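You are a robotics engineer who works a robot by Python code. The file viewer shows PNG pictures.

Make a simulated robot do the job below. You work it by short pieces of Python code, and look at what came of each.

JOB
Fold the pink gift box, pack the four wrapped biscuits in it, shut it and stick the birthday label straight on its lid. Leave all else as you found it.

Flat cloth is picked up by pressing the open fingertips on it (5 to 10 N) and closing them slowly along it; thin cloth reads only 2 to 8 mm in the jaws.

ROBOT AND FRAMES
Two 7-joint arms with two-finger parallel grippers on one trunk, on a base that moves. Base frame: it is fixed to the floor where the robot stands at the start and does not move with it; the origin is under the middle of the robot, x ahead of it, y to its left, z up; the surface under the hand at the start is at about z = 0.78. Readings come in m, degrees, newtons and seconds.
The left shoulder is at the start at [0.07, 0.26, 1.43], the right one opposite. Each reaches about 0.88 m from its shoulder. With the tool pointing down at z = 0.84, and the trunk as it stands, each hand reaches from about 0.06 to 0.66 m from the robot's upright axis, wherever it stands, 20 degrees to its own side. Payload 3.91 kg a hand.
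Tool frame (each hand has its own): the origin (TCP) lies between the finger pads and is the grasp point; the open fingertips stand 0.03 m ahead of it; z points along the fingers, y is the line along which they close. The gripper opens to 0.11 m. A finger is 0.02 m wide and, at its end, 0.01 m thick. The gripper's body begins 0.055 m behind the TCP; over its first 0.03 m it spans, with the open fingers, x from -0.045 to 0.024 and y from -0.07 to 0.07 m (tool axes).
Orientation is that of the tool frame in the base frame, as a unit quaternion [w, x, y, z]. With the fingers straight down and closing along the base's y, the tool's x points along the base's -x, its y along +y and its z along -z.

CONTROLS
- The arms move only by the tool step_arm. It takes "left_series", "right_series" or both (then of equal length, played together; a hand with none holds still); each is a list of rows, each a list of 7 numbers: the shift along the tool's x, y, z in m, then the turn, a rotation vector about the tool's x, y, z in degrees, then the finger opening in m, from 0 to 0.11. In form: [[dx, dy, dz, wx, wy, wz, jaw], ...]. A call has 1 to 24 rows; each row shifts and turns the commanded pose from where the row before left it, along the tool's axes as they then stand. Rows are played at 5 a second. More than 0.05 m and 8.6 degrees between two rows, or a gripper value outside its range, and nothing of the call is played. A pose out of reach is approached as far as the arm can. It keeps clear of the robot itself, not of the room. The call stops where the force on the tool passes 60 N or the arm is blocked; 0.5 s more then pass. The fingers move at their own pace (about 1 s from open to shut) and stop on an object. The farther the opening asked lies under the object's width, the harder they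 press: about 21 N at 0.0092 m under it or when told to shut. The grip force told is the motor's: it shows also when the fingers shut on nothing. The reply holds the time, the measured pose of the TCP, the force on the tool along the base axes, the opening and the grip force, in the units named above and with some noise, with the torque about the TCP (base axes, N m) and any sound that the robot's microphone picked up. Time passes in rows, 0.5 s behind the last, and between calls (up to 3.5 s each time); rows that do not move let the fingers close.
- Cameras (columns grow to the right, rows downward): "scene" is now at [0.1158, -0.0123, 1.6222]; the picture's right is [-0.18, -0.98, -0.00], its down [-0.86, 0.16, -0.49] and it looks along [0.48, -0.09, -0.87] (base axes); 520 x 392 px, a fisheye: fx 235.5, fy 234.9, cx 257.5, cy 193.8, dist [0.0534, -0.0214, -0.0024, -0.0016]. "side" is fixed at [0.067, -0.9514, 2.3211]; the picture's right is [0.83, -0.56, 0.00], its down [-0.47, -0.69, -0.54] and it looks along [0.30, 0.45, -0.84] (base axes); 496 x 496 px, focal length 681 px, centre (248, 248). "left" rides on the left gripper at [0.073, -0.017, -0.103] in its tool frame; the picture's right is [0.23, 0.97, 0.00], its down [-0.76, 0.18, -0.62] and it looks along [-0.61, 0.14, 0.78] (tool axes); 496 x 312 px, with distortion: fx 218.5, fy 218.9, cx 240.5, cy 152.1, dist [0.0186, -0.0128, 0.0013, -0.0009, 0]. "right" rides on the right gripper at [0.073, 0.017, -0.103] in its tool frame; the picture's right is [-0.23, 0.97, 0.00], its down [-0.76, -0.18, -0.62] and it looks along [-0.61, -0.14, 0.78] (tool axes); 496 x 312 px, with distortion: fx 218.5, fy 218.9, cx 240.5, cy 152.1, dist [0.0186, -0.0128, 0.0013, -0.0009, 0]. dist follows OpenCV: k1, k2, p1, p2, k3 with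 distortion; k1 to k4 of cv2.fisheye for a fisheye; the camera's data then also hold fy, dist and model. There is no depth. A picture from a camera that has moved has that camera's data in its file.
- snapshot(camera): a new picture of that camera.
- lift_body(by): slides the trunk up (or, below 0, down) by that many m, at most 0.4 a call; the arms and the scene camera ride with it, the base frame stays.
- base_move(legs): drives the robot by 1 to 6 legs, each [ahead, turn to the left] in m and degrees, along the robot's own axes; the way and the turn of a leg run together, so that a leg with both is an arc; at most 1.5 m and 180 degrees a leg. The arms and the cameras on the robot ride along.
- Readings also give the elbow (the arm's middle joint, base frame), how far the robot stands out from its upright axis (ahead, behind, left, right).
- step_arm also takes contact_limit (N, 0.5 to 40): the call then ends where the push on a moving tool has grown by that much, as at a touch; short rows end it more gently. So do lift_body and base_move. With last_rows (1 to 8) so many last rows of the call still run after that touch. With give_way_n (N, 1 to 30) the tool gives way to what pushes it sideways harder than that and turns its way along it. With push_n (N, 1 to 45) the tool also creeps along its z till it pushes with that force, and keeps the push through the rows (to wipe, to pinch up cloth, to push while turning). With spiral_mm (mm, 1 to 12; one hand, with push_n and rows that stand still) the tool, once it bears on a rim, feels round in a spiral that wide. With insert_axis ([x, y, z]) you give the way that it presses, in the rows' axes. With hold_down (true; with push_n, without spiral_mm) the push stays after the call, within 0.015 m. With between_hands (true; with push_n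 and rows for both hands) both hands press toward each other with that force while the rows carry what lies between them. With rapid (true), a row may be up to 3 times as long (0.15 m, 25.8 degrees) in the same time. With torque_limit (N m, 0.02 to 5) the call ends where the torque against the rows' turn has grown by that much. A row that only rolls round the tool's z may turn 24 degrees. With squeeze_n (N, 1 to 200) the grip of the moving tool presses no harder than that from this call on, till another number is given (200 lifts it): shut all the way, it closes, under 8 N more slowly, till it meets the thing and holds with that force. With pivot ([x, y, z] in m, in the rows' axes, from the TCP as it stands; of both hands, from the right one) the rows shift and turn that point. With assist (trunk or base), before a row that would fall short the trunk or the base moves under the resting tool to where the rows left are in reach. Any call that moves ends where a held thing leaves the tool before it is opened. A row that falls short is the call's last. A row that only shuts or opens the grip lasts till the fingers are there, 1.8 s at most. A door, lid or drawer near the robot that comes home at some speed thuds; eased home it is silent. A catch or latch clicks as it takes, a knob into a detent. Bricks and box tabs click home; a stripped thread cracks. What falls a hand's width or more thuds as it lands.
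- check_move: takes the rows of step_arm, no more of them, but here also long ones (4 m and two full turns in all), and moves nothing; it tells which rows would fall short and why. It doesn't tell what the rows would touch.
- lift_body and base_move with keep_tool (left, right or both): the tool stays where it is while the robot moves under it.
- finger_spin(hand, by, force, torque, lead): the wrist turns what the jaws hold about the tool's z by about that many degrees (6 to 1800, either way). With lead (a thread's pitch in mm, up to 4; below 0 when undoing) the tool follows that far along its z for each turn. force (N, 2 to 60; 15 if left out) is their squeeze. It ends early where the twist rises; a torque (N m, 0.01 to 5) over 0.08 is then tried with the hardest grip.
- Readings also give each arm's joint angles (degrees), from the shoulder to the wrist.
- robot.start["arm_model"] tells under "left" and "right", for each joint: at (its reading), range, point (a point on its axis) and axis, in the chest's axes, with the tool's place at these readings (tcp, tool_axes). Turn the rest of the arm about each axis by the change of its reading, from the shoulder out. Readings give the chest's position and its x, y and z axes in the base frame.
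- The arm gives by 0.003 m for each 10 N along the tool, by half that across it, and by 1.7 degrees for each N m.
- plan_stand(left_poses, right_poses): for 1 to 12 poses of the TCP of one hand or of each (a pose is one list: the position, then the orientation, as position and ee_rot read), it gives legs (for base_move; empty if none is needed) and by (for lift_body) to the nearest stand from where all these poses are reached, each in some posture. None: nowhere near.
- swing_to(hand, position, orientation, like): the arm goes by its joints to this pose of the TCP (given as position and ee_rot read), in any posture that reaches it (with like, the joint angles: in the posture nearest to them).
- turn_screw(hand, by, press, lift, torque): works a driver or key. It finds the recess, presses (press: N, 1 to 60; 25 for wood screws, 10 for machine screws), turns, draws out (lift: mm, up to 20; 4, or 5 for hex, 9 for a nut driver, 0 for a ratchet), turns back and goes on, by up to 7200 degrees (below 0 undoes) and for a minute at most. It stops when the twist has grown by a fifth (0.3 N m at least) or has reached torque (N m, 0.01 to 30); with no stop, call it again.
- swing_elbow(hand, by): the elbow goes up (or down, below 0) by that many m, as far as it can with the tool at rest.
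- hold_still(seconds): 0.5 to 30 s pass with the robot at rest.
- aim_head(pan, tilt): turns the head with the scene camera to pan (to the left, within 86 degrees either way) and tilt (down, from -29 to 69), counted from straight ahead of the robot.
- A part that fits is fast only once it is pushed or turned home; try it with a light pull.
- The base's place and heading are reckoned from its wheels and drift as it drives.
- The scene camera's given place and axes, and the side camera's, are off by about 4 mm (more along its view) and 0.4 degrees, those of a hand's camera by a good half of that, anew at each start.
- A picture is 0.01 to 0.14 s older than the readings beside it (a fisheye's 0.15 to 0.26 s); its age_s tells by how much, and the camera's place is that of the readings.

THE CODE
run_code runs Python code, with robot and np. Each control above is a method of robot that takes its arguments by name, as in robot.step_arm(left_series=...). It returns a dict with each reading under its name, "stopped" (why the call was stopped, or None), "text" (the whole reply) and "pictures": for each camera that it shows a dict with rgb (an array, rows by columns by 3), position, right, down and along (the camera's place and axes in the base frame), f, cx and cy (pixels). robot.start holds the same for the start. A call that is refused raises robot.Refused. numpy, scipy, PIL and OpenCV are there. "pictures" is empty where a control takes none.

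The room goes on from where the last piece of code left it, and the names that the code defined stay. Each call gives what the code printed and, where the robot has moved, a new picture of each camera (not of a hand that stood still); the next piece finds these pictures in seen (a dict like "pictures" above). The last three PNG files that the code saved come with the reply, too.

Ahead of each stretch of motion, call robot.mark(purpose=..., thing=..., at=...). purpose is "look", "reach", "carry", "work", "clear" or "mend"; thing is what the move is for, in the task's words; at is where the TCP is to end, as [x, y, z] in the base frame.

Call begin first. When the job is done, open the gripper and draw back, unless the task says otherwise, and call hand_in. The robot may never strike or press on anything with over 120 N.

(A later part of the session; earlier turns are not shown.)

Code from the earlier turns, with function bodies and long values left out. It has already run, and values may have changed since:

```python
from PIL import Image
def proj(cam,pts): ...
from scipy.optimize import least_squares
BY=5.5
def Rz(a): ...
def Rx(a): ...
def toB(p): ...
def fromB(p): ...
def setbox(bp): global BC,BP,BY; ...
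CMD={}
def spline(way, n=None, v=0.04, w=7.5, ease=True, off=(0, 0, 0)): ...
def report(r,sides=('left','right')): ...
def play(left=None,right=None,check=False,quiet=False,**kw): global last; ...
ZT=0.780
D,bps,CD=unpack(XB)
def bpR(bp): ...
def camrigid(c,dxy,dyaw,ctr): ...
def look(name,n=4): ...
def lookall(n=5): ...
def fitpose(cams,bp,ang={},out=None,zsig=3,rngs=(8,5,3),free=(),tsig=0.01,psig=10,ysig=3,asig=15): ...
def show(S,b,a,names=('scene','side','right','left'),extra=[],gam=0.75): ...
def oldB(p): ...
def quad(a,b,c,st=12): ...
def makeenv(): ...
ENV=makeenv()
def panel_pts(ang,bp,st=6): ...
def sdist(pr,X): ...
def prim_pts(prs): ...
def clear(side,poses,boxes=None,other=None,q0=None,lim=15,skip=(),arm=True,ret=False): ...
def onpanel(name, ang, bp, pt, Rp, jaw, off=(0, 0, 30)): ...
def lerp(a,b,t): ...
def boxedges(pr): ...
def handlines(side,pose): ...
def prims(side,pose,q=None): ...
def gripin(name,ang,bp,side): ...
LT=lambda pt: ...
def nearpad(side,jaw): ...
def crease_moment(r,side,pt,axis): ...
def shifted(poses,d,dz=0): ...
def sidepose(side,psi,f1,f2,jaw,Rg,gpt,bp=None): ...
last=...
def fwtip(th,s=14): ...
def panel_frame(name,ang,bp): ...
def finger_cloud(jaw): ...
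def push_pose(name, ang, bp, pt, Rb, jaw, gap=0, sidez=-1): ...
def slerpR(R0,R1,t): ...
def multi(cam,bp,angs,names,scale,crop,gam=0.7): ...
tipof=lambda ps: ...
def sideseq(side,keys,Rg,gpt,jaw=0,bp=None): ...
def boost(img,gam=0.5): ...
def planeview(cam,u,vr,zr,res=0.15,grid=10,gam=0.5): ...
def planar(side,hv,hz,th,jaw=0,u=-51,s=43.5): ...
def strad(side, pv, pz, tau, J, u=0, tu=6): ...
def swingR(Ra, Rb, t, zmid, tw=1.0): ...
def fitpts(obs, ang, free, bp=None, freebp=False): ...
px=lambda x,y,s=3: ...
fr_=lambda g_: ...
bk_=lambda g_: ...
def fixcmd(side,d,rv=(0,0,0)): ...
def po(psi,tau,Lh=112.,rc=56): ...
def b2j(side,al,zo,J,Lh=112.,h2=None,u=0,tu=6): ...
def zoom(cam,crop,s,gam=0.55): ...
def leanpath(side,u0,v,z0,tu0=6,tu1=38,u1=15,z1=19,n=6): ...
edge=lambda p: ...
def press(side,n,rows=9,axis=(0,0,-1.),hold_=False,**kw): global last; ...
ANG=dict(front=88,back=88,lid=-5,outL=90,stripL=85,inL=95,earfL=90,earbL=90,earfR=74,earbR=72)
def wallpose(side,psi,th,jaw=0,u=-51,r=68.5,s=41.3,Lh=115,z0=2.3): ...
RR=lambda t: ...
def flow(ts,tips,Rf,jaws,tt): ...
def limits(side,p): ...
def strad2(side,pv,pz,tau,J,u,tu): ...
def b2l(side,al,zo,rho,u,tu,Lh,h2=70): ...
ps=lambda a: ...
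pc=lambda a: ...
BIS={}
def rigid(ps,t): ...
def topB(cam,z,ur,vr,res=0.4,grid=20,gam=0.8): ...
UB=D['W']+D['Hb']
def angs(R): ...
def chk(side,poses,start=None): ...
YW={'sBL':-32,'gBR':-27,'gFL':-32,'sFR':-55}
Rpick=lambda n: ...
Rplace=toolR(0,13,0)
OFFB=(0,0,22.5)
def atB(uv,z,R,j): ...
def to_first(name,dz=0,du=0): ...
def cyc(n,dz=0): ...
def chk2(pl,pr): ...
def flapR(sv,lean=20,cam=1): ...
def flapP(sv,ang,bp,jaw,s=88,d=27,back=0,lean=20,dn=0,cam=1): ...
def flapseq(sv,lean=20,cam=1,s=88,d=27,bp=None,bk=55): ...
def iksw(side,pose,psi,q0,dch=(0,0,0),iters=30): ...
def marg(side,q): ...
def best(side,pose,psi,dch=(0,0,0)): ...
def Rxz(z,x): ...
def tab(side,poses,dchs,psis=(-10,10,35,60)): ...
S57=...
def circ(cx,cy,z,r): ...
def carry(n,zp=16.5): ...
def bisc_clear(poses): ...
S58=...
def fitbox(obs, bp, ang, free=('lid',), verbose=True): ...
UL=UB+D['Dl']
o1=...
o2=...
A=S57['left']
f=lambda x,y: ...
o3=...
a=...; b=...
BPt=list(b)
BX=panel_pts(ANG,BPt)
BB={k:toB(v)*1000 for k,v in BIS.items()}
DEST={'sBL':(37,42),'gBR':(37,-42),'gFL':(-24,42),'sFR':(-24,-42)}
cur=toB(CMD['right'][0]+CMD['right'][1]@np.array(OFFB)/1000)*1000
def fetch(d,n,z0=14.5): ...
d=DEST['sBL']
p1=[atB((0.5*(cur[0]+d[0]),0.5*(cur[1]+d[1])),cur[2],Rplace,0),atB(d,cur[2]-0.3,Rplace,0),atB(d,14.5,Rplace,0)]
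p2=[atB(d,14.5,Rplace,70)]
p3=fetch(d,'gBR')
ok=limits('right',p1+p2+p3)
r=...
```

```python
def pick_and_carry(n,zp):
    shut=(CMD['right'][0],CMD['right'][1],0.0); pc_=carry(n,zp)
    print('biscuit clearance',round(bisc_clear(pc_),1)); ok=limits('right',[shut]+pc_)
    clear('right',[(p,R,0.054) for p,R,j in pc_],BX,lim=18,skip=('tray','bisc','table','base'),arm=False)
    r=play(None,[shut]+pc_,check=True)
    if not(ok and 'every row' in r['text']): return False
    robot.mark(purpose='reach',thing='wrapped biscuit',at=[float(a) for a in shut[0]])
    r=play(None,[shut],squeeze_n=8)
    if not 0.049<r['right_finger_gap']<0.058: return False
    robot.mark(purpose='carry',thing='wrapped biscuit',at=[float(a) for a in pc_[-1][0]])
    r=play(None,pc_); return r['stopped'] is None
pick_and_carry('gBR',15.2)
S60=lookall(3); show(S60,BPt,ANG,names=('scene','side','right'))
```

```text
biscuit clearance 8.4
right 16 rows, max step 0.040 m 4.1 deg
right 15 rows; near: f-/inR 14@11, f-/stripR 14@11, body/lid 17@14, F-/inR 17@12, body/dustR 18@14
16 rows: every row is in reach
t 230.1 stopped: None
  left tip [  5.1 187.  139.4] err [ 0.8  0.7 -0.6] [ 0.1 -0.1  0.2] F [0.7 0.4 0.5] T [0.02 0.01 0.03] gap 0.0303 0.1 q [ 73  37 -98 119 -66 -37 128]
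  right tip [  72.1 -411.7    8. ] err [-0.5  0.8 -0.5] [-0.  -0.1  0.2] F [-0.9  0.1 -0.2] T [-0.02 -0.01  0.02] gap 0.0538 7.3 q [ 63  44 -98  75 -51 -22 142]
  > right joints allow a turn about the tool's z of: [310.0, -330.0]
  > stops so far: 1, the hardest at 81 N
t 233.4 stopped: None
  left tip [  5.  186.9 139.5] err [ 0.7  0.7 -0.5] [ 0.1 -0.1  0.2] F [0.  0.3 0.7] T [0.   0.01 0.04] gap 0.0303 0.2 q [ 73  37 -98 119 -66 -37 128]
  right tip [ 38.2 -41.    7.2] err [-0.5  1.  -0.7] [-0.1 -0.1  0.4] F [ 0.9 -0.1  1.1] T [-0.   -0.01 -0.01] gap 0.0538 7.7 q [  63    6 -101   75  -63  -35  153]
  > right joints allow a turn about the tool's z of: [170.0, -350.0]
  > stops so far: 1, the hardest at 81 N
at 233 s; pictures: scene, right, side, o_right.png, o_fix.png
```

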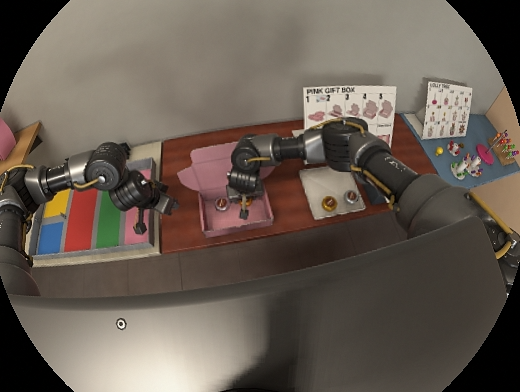

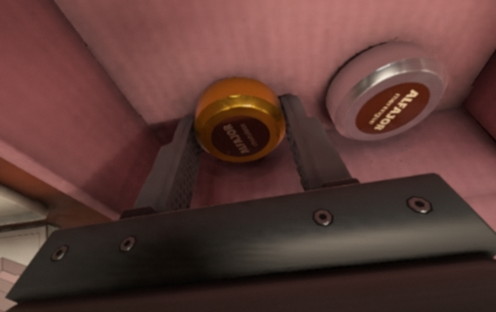

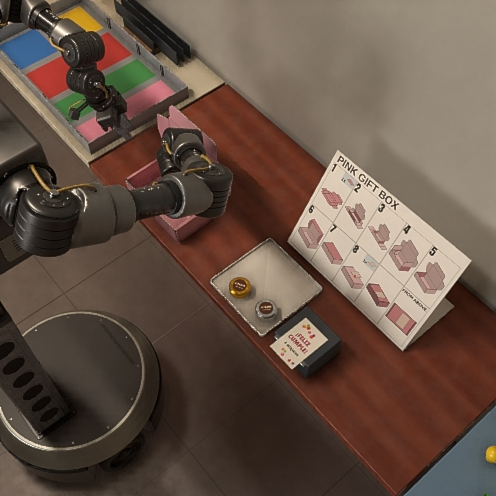

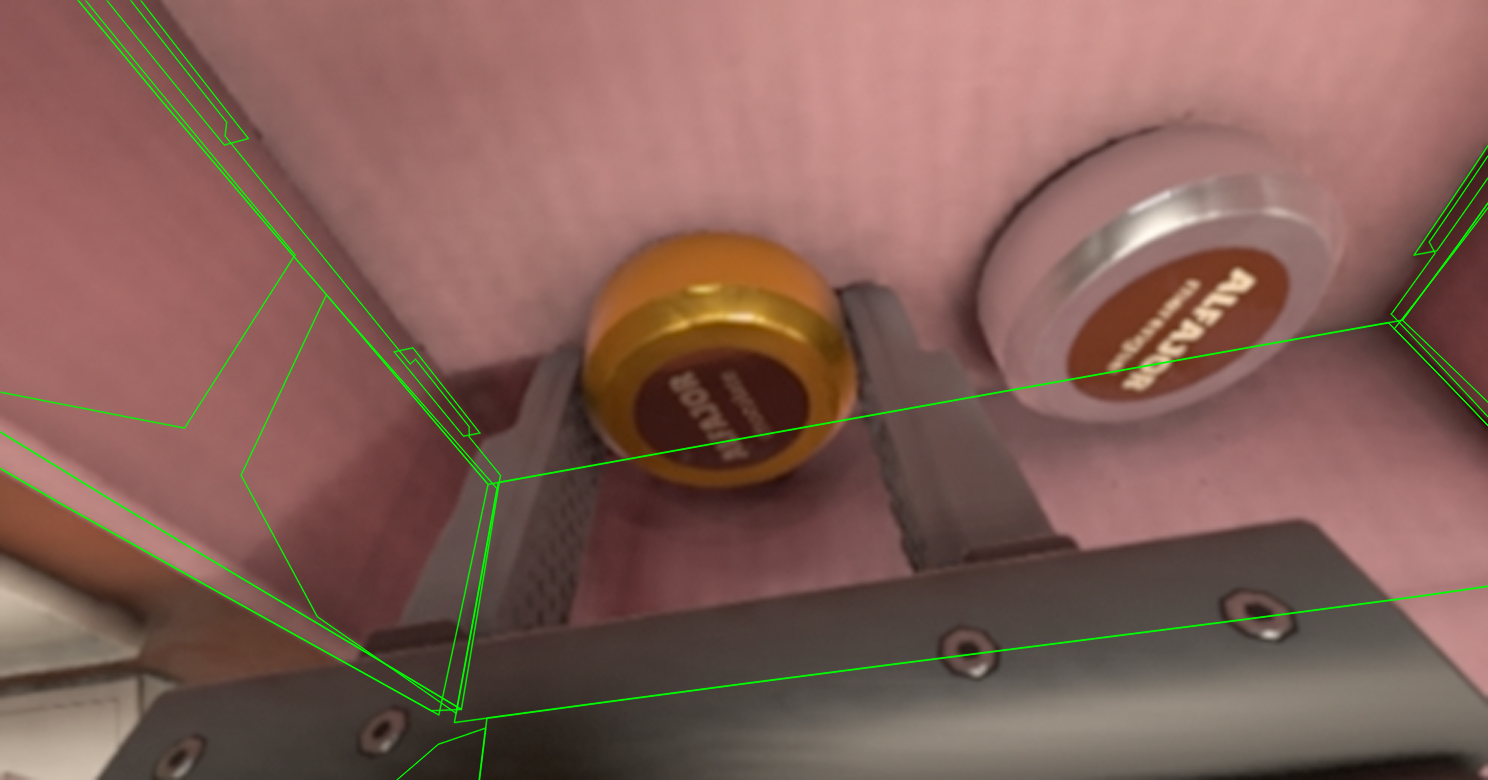

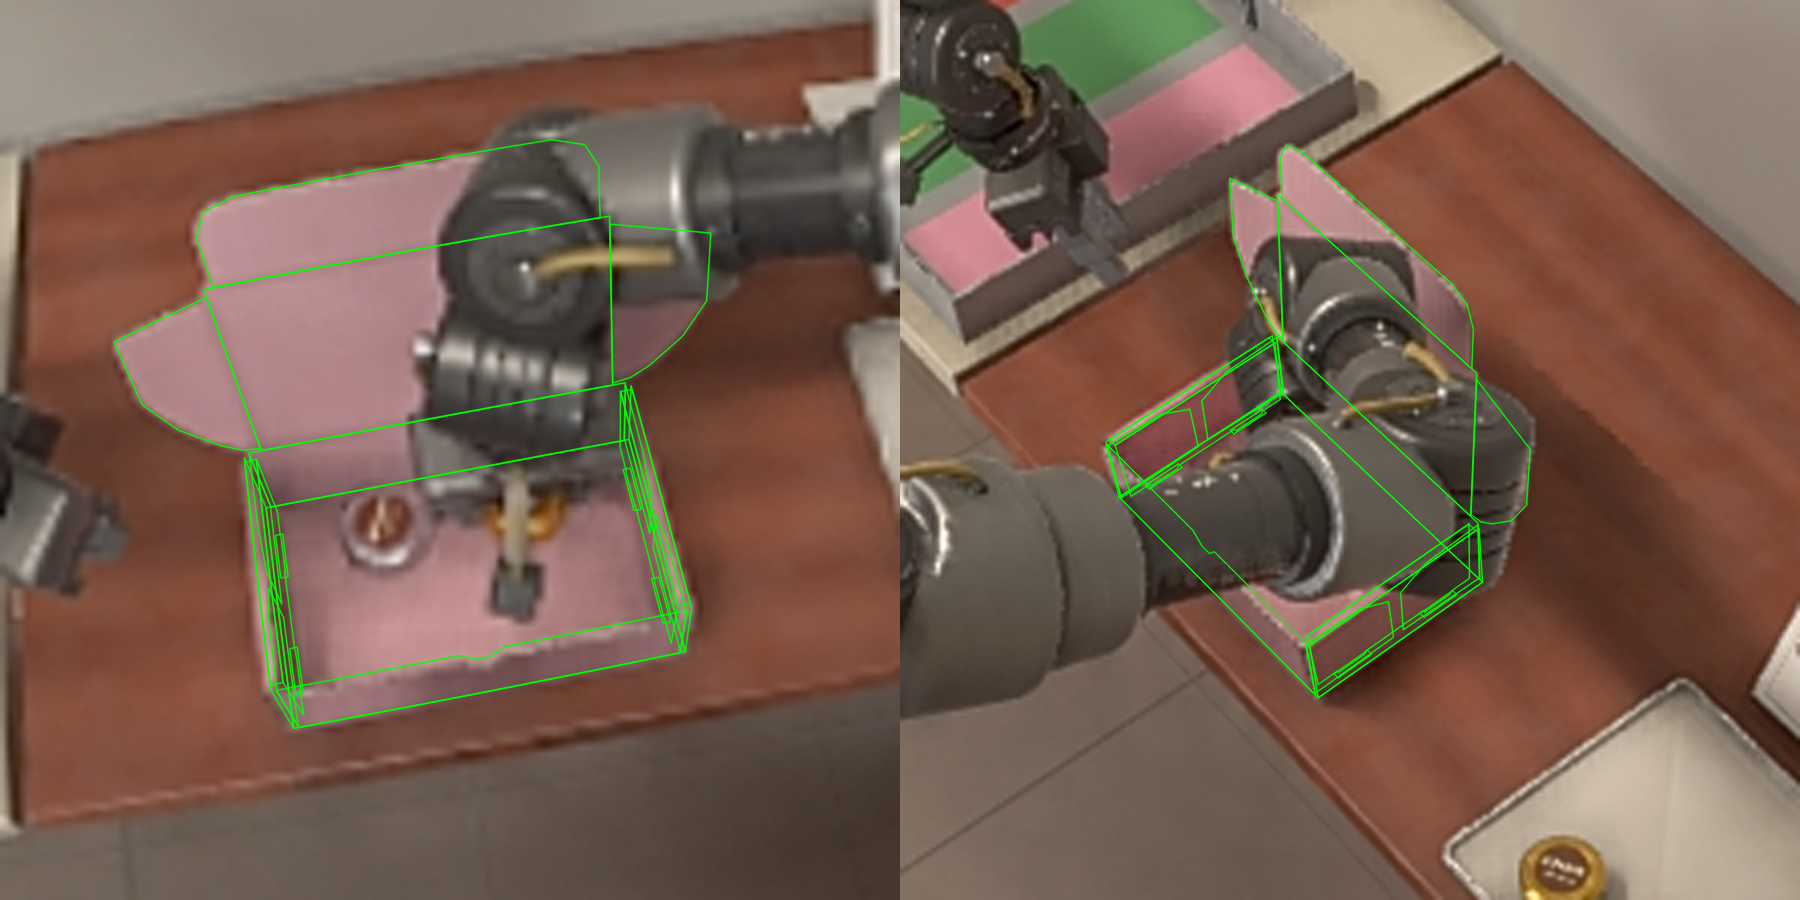

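```python
def release_and_fetch(d,n,z0):
    p2=[(CMD['right'][0],CMD['right'][1],0.070)]; p3=fetch(d,n,z0)
    ok=limits('right',p2+p3); clear('right',p3,BX,lim=15,skip=('tray','bisc','table','base'))
    r=play(None,p2+p3,check=True)
    if not(ok and 'every row' in r['text']): return False
    robot.mark(purpose='clear',thing='wrapped biscuit',at=[float(a) for a in p2[-1][0]])
    r=play(None,p2,quiet=True)
    robot.mark(purpose='reach',thing='wrapped biscuit',at=[float(a) for a in p3[-1][0]])
    r=play(None,p3); return r['stopped'] is None
YW['gFL']=0
release_and_fetch(DEST['gBR'],'gFL',15.2)
S61=lookall(3); show(S61,BPt,ANG,names=('scene','side'))
Image.fromarray(zoom(S61['right'],(0,0,496,260),3,0.8)).save('o_right.png')
```

```text
right 14 rows, max step 0.038 m 0.0 deg
right 13 rows; near: f-/stripR 10@2, F-/inR 11@0, f-/inR 11@2, F-/stripR 12@1, f-/outR 13@2
   q end [ 48  52 -86 103 -52 -38 125] min margin 5 max err 0.0000
14 rows: every row is in reach
t 237.2 stopped: None
  left tip [  4.8 187.3 138.1] err [ 0.4  1.  -1.9] [ 0.1 -0.1  0.2] F [ 0.1 -0.4 -0.3] T [-0.02 -0.04  0.03] gap 0.0303 0.0 q [ 73  37 -98 119 -66 -37 128]
  right tip [ -43.8 -332.4    9.7] err [-1.  -0.6  1.2] [-0.1  0.1  0.3] F [ 0.3  0.3 -0.2] T [0. 0. 0.] gap 0.0735 0.1 q [  60   51 -104  104  -45  -36  129]
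  > right joints allow a turn about the tool's z of: [50.0, -310.0]
  > stops so far: 1, the hardest at 81 N
at 237 s; pictures: scene, right, side, o_fix.png, o_right.png
```

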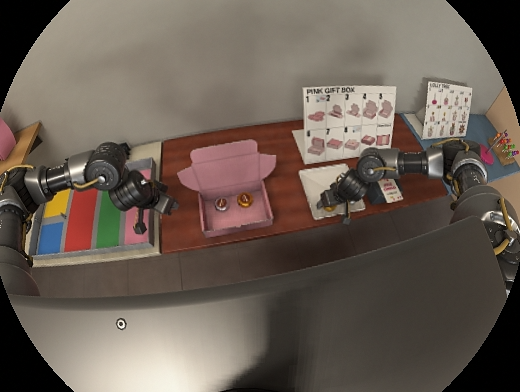

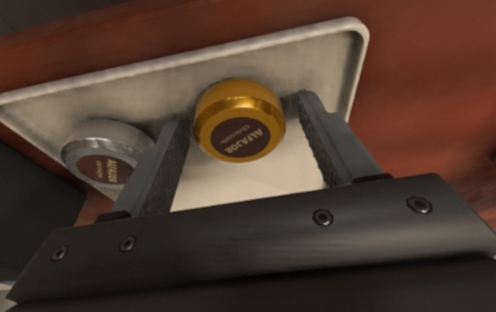

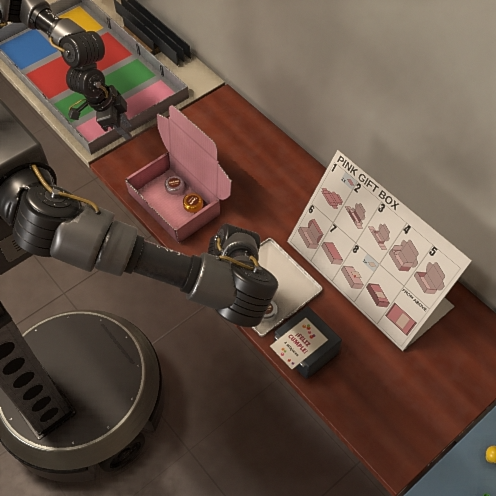

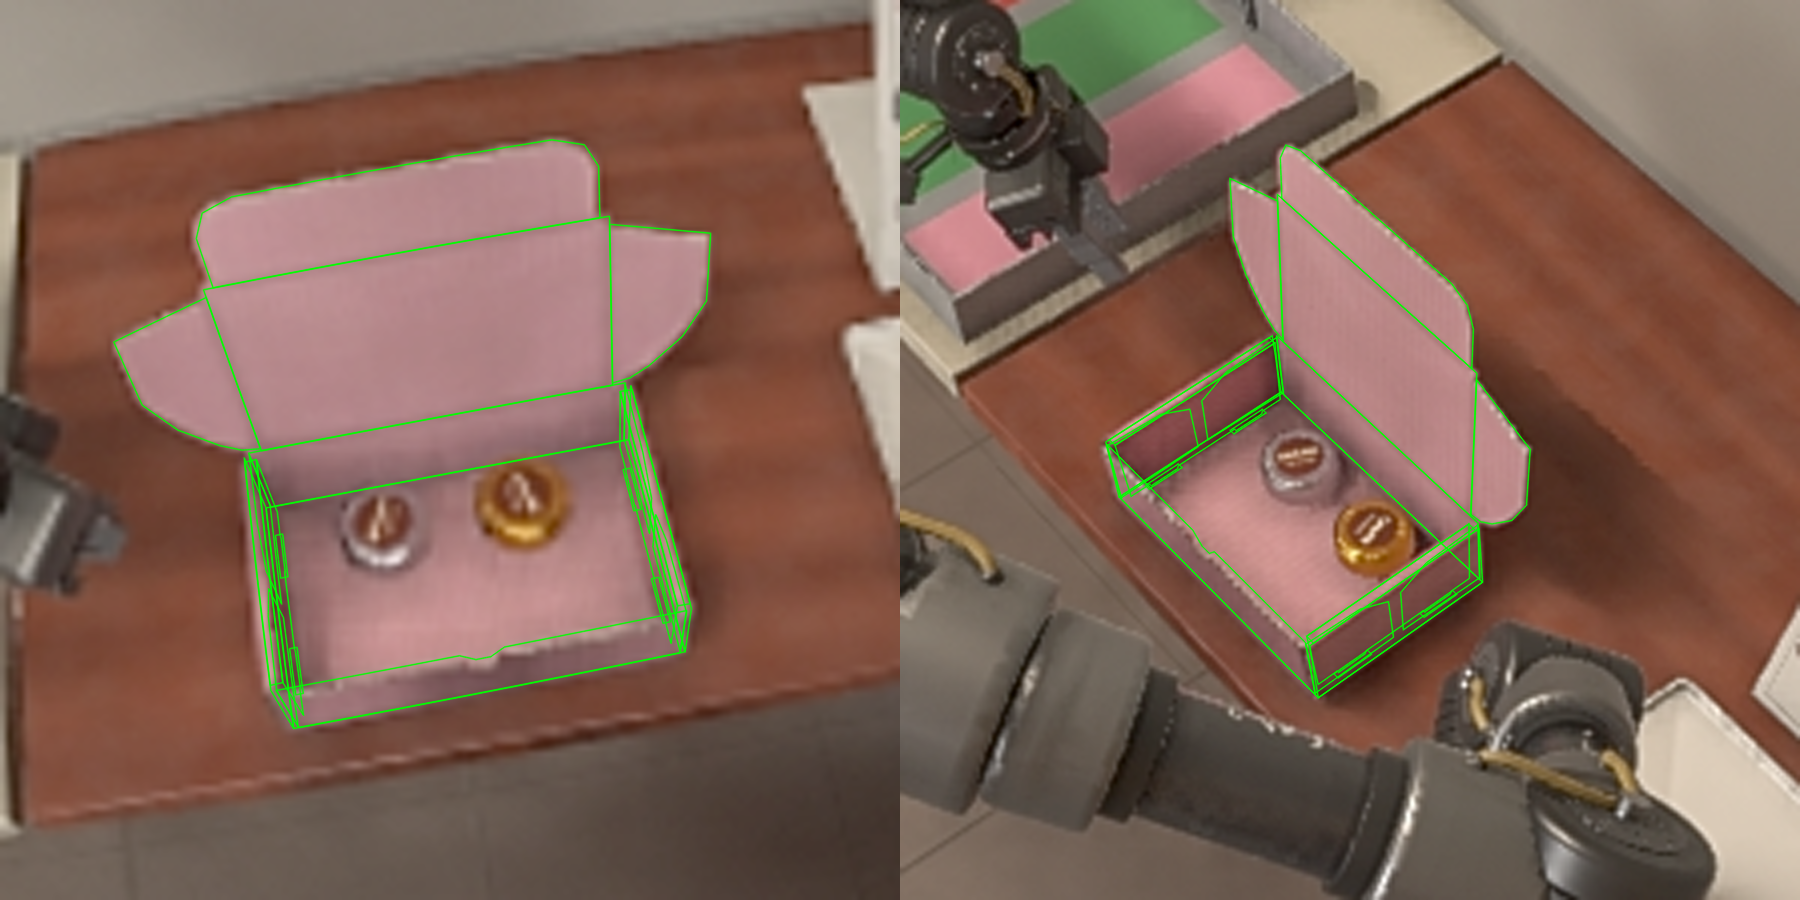

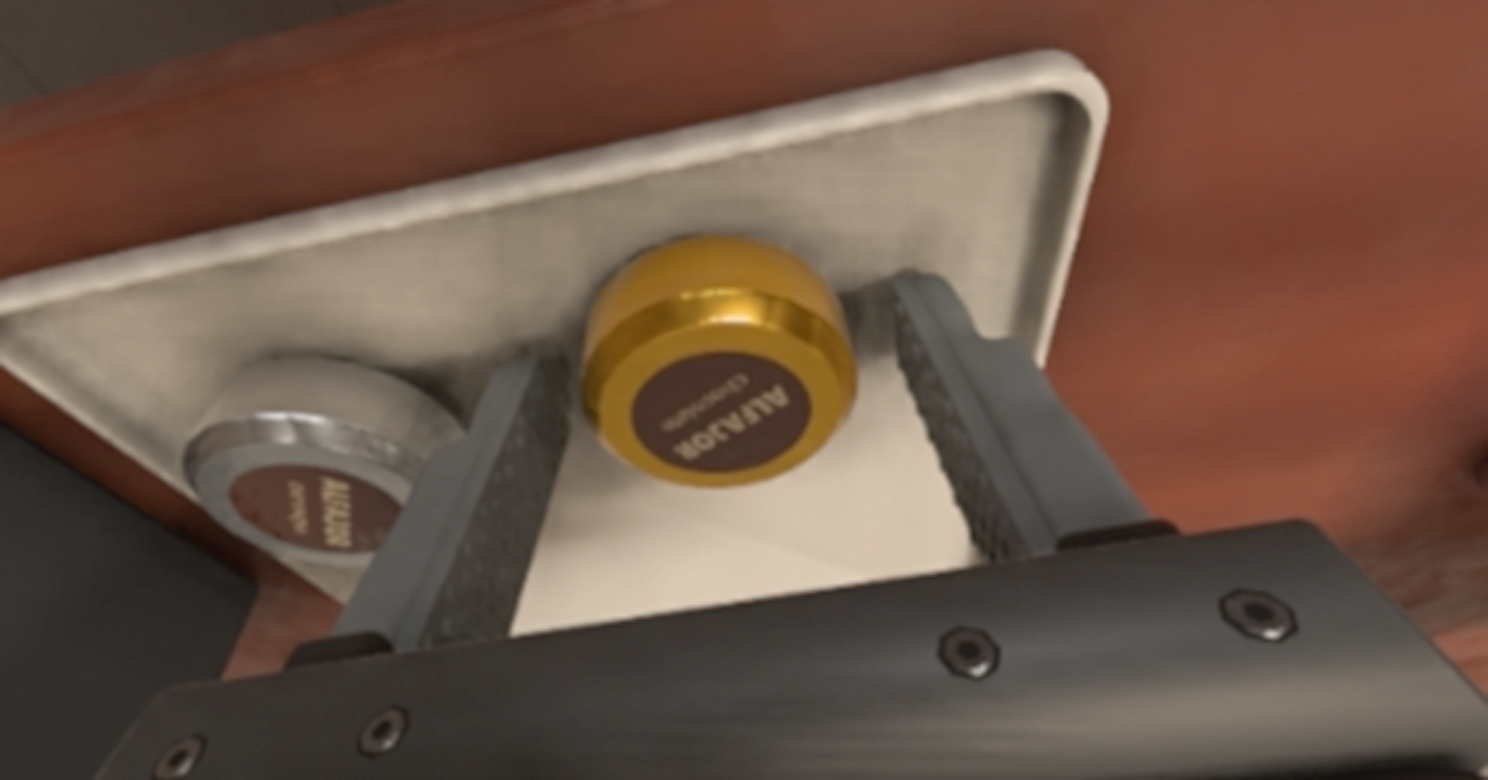

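```python
ok=pick_and_carry('gFL',15.0)
S62=lookall(3); show(S62,BPt,ANG,names=('scene','side','right'))
```

```text
biscuit clearance 18.9
right 16 rows, max step 0.040 m 0.0 deg
right 15 rows; near: 
16 rows: right hand would fall short: row 10, 11, 12 (row 10: joint 5, 7 at its end (1 is at the shoulder); short by 0.025 m and 0.0 degrees; another posture of the arm reaches the last pose; with assist the robot looks for a place from which the rows are in reach)
at 237 s; pictures: scene, side, o_right.png, o_fix.png
```

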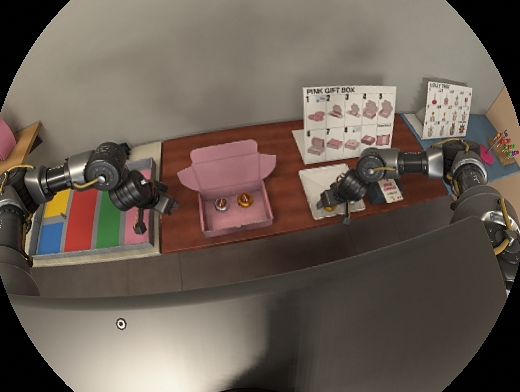

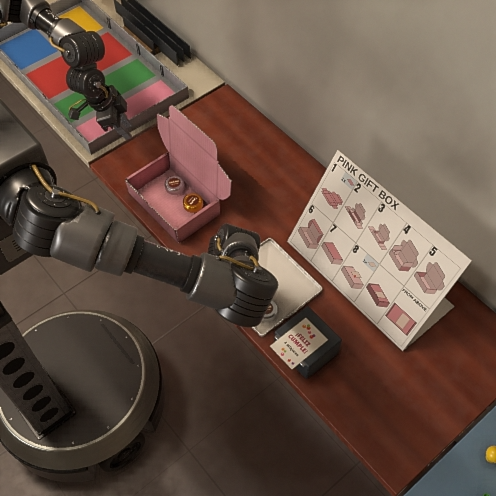

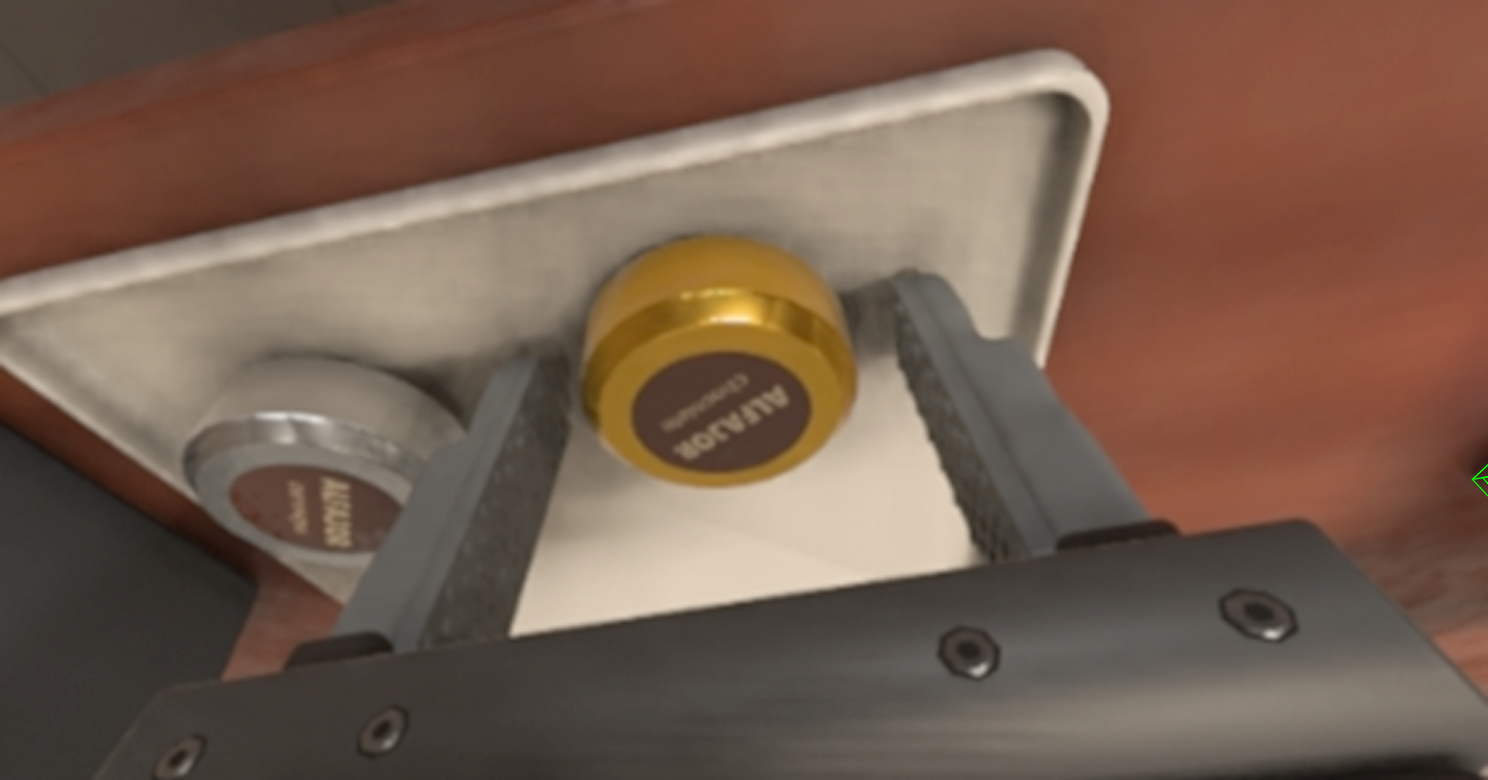

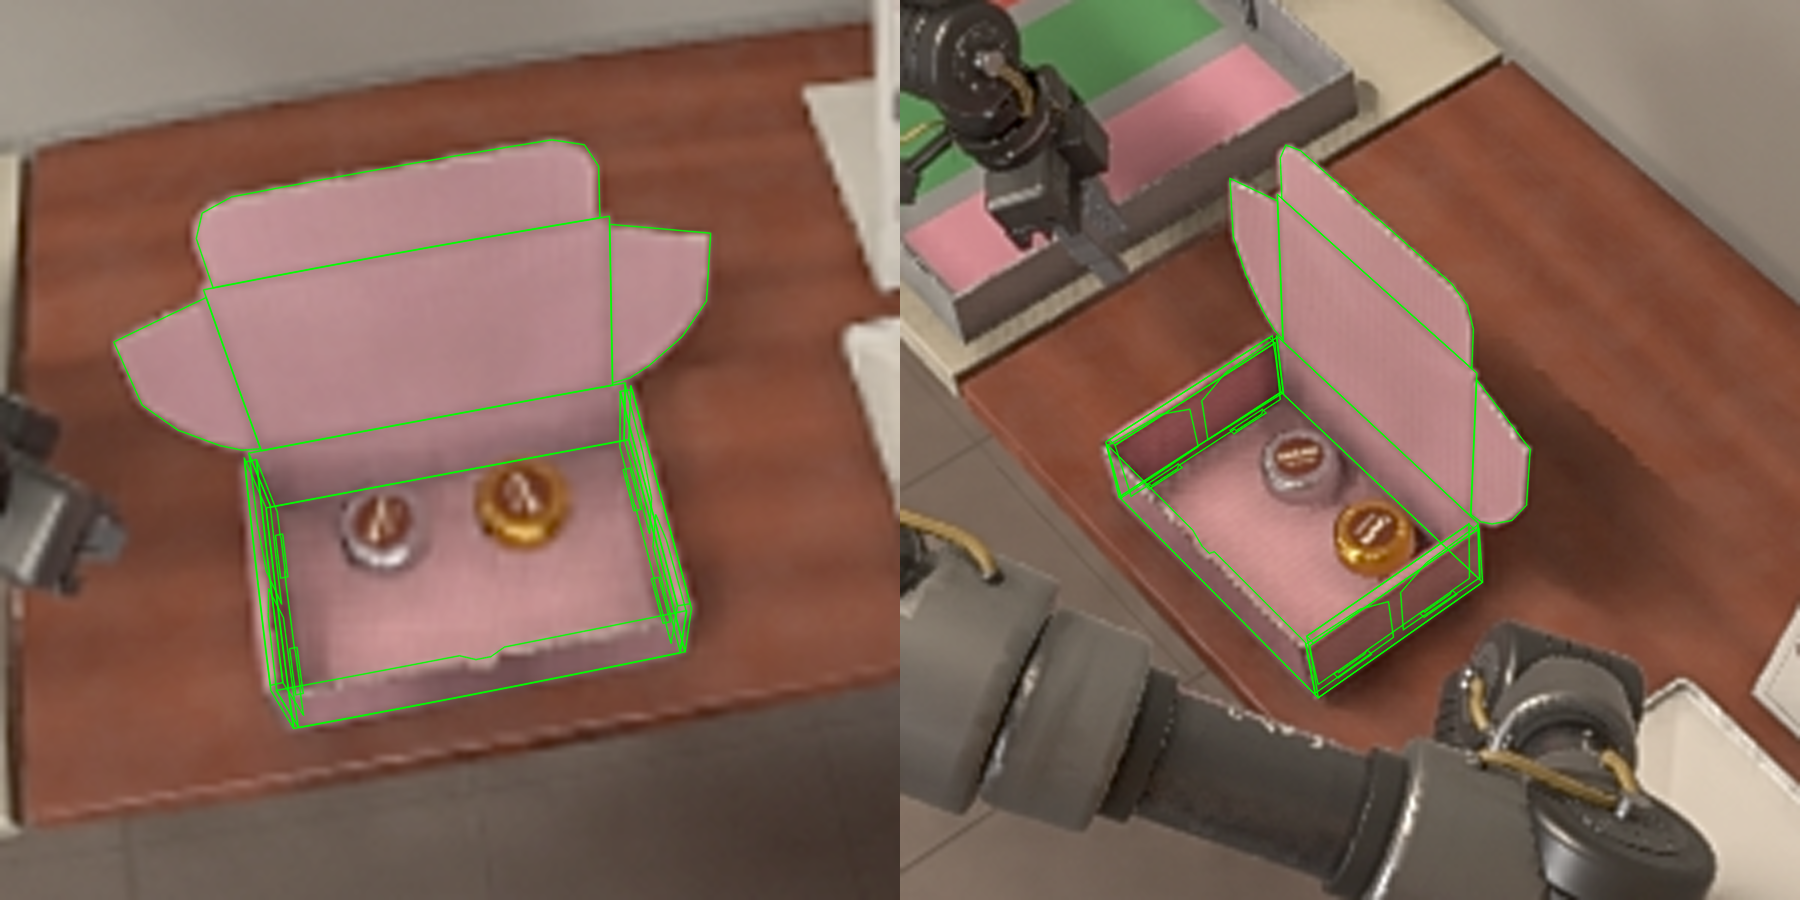

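```python
def carry(n,zp=15.0,yp=0,tv=0):
    b=BB[n];d=DEST[n];Rb=Rpick(n); ub=min(d[0],22); Rp=Rz(yp)@Rplace; T=lambda k:Rx(tv*k)
    w=[atB(b,15.8,Rb,0),atB((b[0]-1,b[1]+2),42,Rb,0),atB((0.55*b[0]+0.45*-5,b[1]+55),82,T(0.2)@slerpR(Rb,Rp,0.25),0),atB((min(8,ub+14),-165),96,T(0.7)@slerpR(Rb,Rp,0.72),0)]
    if d[1]>0: w+=[atB((ub+4,-45),88,T(1)@Rp,0),atB((d[0]-1,d[1]-12),58,T(0.6)@Rp,0)]
    else: w+=[atB((ub+2,-78),92,T(0.8)@Rp,0),atB((d[0]-1,d[1]-5),62,T(0.4)@Rp,0)]
    w+=[atB(d,33,T(0.1)@Rp,0),atB(d,zp,Rp,0)]
    return spline(w,v=0.034,off=OFFB)
for yp in (0,15,25):
    print(yp,[chk('right',carry('gFL',15,yp,tv))[:60][-30:] for tv in (0,6,12)])
```

```text
0 ['ow 9, 10 (row 9: joint 5, 7 at', 'every row is in reach', 'every row is in reach']
15 ['every row is in reach', 'every row is in reach', 'every row is in reach']
25 ['every row is in reach', 'every row is in reach', 'every row is in reach']
at 237 s; pictures: scene, side
```

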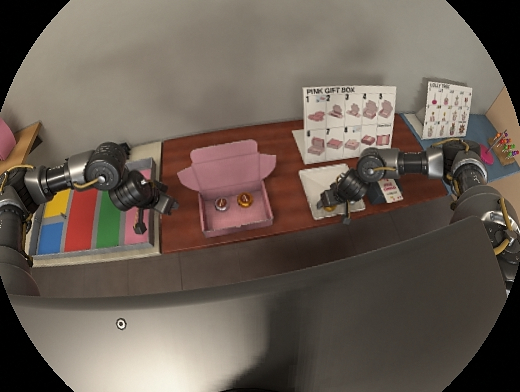

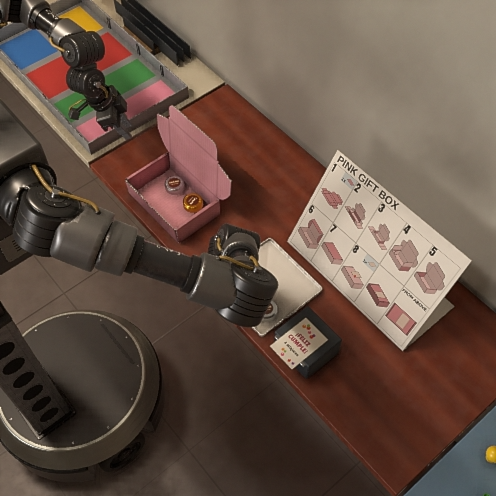

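```python
def pick_and_carry(n,zp,yp=15,tv=4):
    shut=(CMD['right'][0],CMD['right'][1],0.0); pc_=carry(n,zp,yp,tv)
    print('biscuit clearance',round(bisc_clear(pc_),1)); ok=limits('right',[shut]+pc_)
    clear('right',[(p,R,0.054) for p,R,j in pc_],BX,lim=18,skip=('tray','bisc','table','base'),arm=False)
    r=play(None,[shut]+pc_,check=True)
    if not(ok and 'every row' in r['text']): return False
    robot.mark(purpose='reach',thing='wrapped biscuit',at=[float(a) for a in shut[0]])
    r=play(None,[shut],squeeze_n=8)
    if not 0.049<r['right_finger_gap']<0.058: return False
    robot.mark(purpose='carry',thing='wrapped biscuit',at=[float(a) for a in pc_[-1][0]])
    r=play(None,pc_); return r['stopped'] is None
ok=pick_and_carry('gFL',15.0)
S62=lookall(3); show(S62,BPt,ANG,names=('scene','side','right'))
```

```text
biscuit clearance 13.7
right 15 rows, max step 0.042 m 2.6 deg
right 14 rows; near: f-/stripR 14@8, f-/inR 15@8, F+/front 15@13
15 rows: every row is in reach
t 238.9 stopped: None
  left tip [  4.8 187.4 138. ] err [ 0.4  1.1 -2. ] [ 0.1 -0.1  0.2] F [0.3 0.7 0. ] T [0.03 0.01 0.01] gap 0.0303 0.0 q [ 73  37 -98 119 -66 -37 128]
  right tip [ -43.6 -332.6   10.2] err [-0.8 -0.8  1.7] [-0.1  0.1 -0.2] F [-0.2  0.4  1.1] T [-0.03 -0.01  0.01] gap 0.0537 7.6 q [  59   51 -103  104  -46  -36  130]
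  > right joints allow a turn about the tool's z of: [50.0, -310.0]
  > stops so far: 1, the hardest at 81 N
t 242.0 stopped: None
  left tip [  4.9 187.1 138.2] err [ 0.5  0.9 -1.8] [ 0.1 -0.1  0.2] F [ 0.2 -0.  -0.9] T [ 0.01 -0.02  0.03] gap 0.0303 0.0 q [ 73  37 -98 119 -66 -37 128]
  right tip [-23.4  42.7   8.2] err [-1.1  0.2  0.5] [ 0.  -0.2  0.1] F [1.8 0.7 3.1] T [ 0.01  0.01 -0.03] gap 0.0537 7.8 q [  62   -3 -106   78  -64  -36  151]
  > right joints allow a turn about the tool's z of: [160.0, -350.0]
  > stops so far: 1, the hardest at 81 N
at 242 s; pictures: scene, right, side, o_right.png, o_fix.png
```

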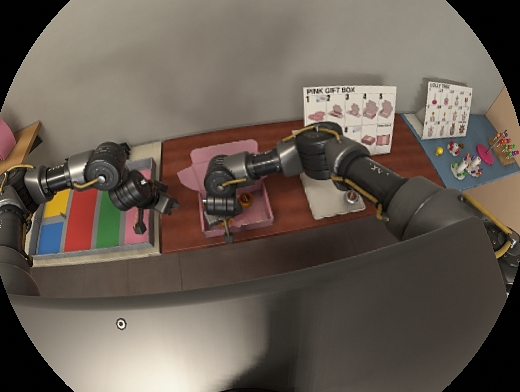

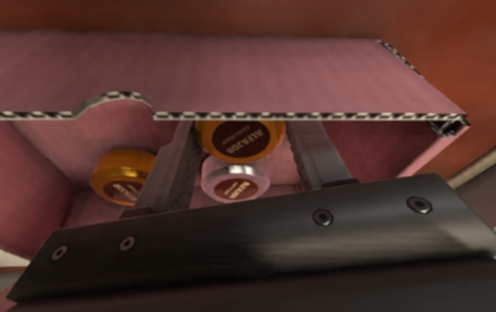

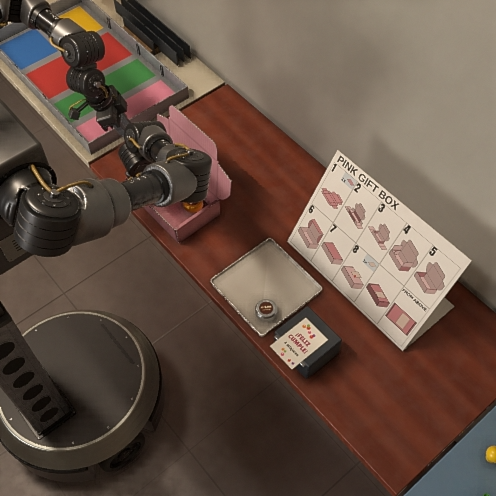

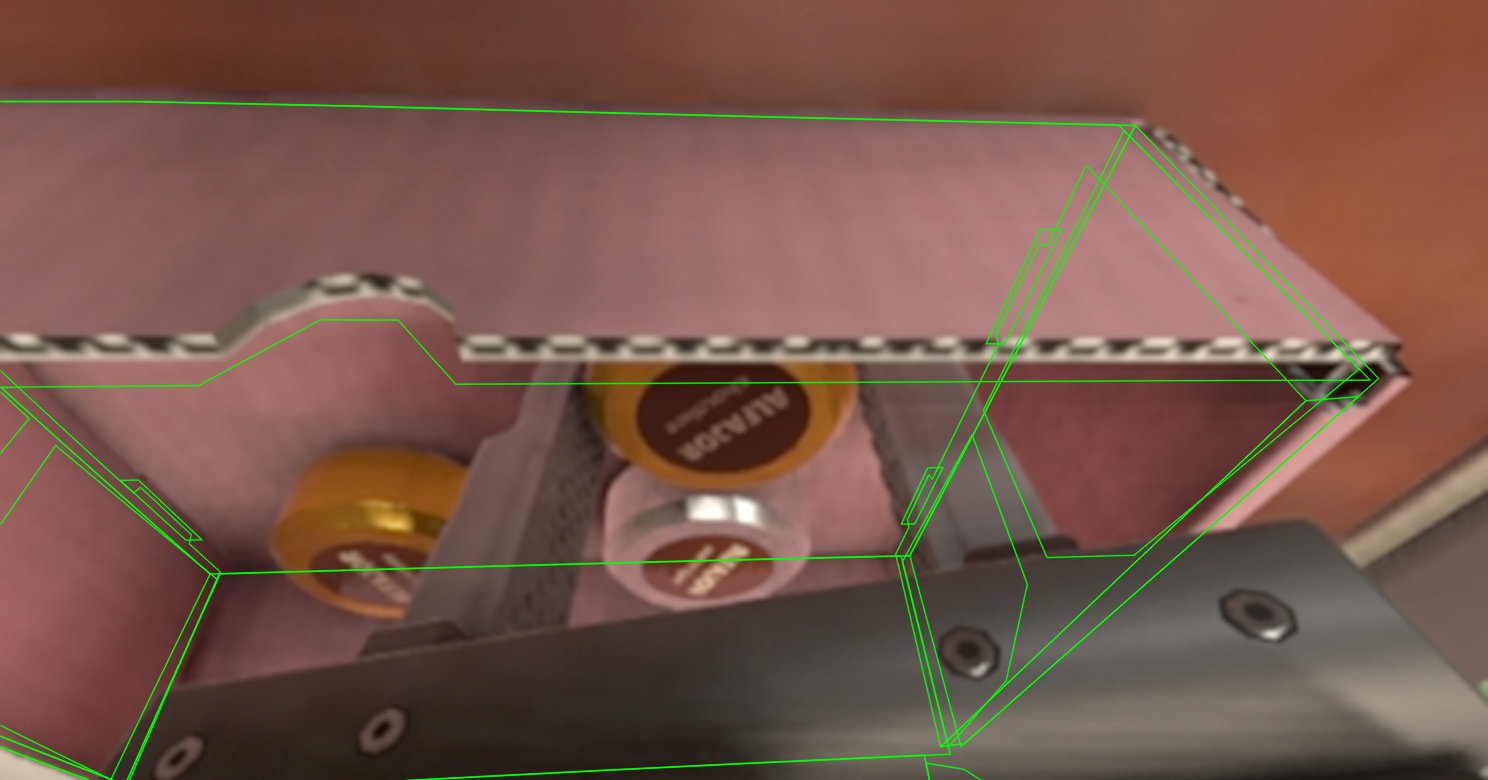

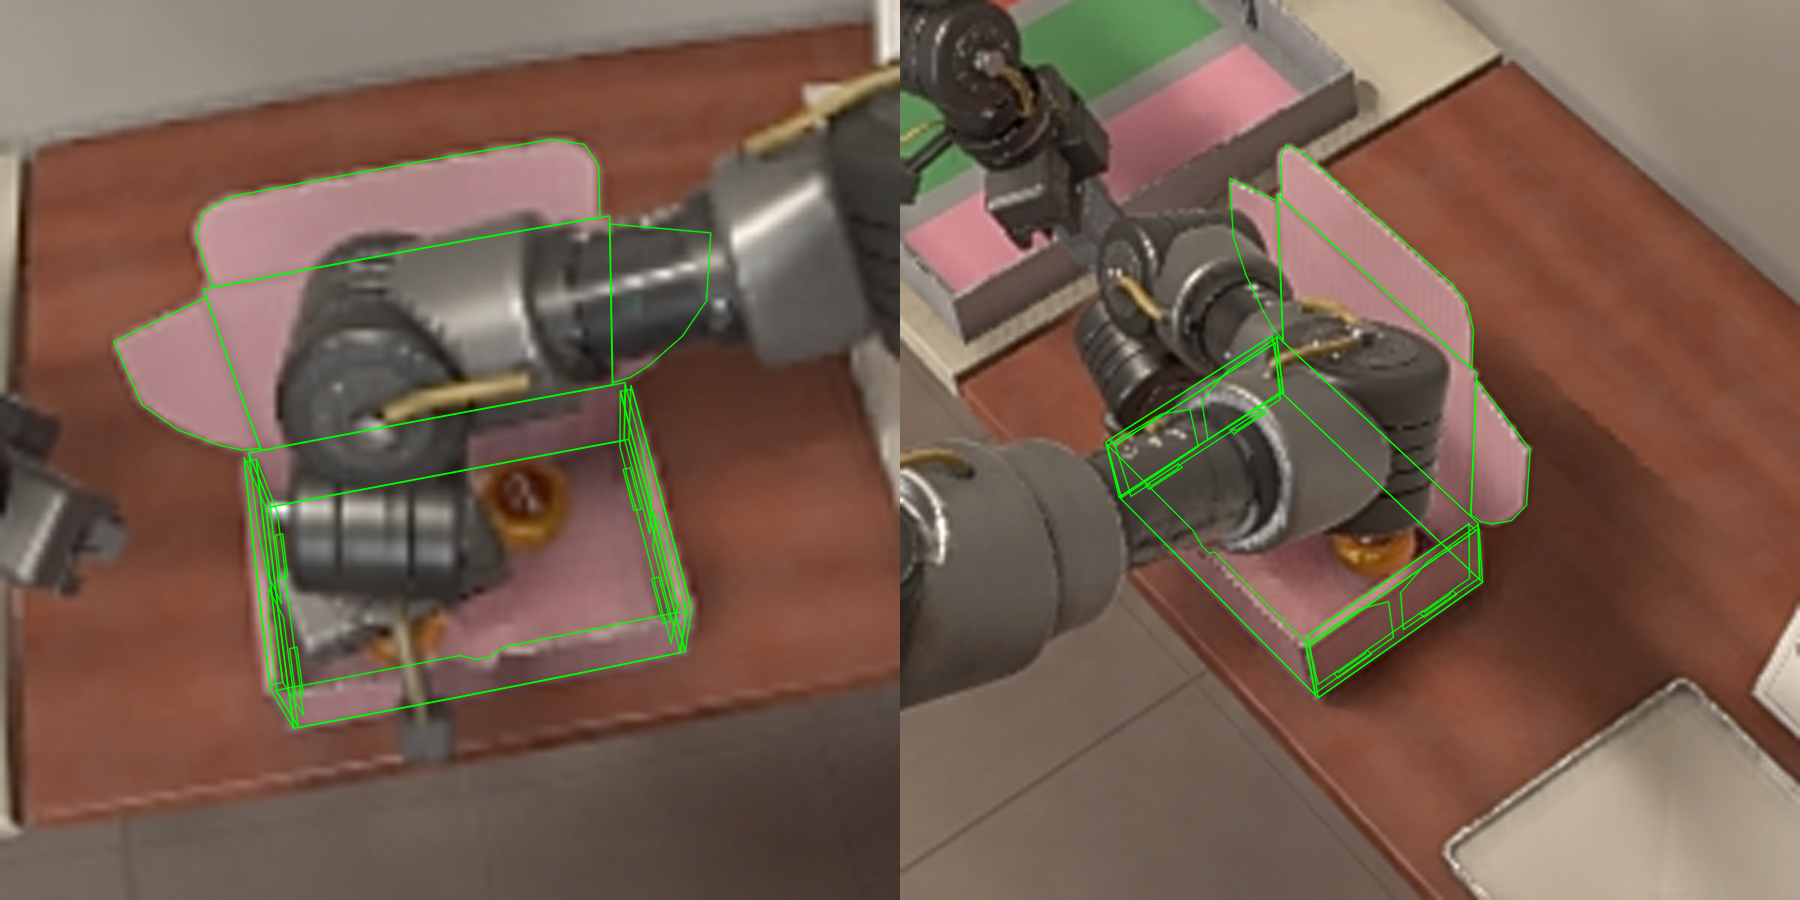

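```python
YW['sFR']=50
def fetch(d,n,z0=14.5):
    b=BB[n];Rb=Rpick(n); ub=min(d[0],22); Rp=Rz(-BY)@CMD['right'][1]
    w=[atB(d,z0,Rp,70),atB((d[0],d[1]-2),42,Rp,70),atB((ub+4,-25),82,Rx(4)@slerpR(Rp,Rb,0.1),70),atB((-12,-170),92,slerpR(Rp,Rb,0.4),72),atB((b[0]+3,b[1]+45),72,slerpR(Rp,Rb,0.9),72),atB(b,42,Rb,72),atB(b,15.0,Rb,72)]
    return spline(w,v=0.034,off=OFFB)
print(BB['sFR']); p3=fetch(DEST['gFL'],'sFR',15)
ENV['block']=fromB(np.array([(u,v,z) for u in np.arange(-90,25,5) for v in np.arange(-622,-494,5) for z in (40,76)])/1000)
clear('right',p3,BX,lim=25,skip=('tray','bisc','table','base'),arm=False)
ok=release_and_fetch(DEST['gFL'],'sFR',15.0)
S63=lookall(3); show(S63,BPt,ANG,names=('scene','side'))
Image.fromarray(zoom(S63['right'],(0,0,496,260),3,0.8)).save('o_right.png')
```

```text
[ -38.30704315 -423.96654709   26.55833061]
right 17 rows; near: body/block 11@16, f-/stripR 11@4, F+/inL 12@0, f-/inR 12@4, f-/outR 13@4, F+/stripL 13@0, F+/front 17@0, f+/inL 17@0, F+/earfL 18@0, f+/stripR 18@6, F-/block 18@16, f+/inR 19@6, f+/outR 19@6, F+/outL 21@0, f+/stripL 22@0, f+/earfR 22@6, f-/earfR 23@4, f+/earfL 24@0, f+/front 24@0
right 18 rows, max step 0.040 m 3.2 deg
right 17 rows; near: body/block 11@16, f-/stripR 11@4, F+/inL 12@0, f-/inR 12@4, f-/outR 13@4, F+/stripL 13@0
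   q end [ 50  61 -87  89 -45 -11  58] min margin 9 max err 0.0000
18 rows: every row is in reach
t 246.9 stopped: None
  left tip [  4.9 187.2 138.1] err [ 0.5  1.  -1.9] [ 0.1 -0.1  0.2] F [0.6 0.4 0.6] T [0.   0.   0.02] gap 0.0303 0.0 q [ 73  37 -98 119 -66 -37 128]
  right tip [ -35.2 -424.1    8.9] err [ 2.  -1.4  1.2] [-0.1  0.   0.2] F [-0.4  0.3 -0.5] T [0.   0.02 0.  ] gap 0.0716 0.2 q [  64   60 -108   90  -36   -7   63]
  > right joints allow a turn about the tool's z of: [110.0, -240.0]
  > stops so far: 1, the hardest at 81 N
at 247 s; pictures: scene, right, side, o_fix.png, o_right.png
```

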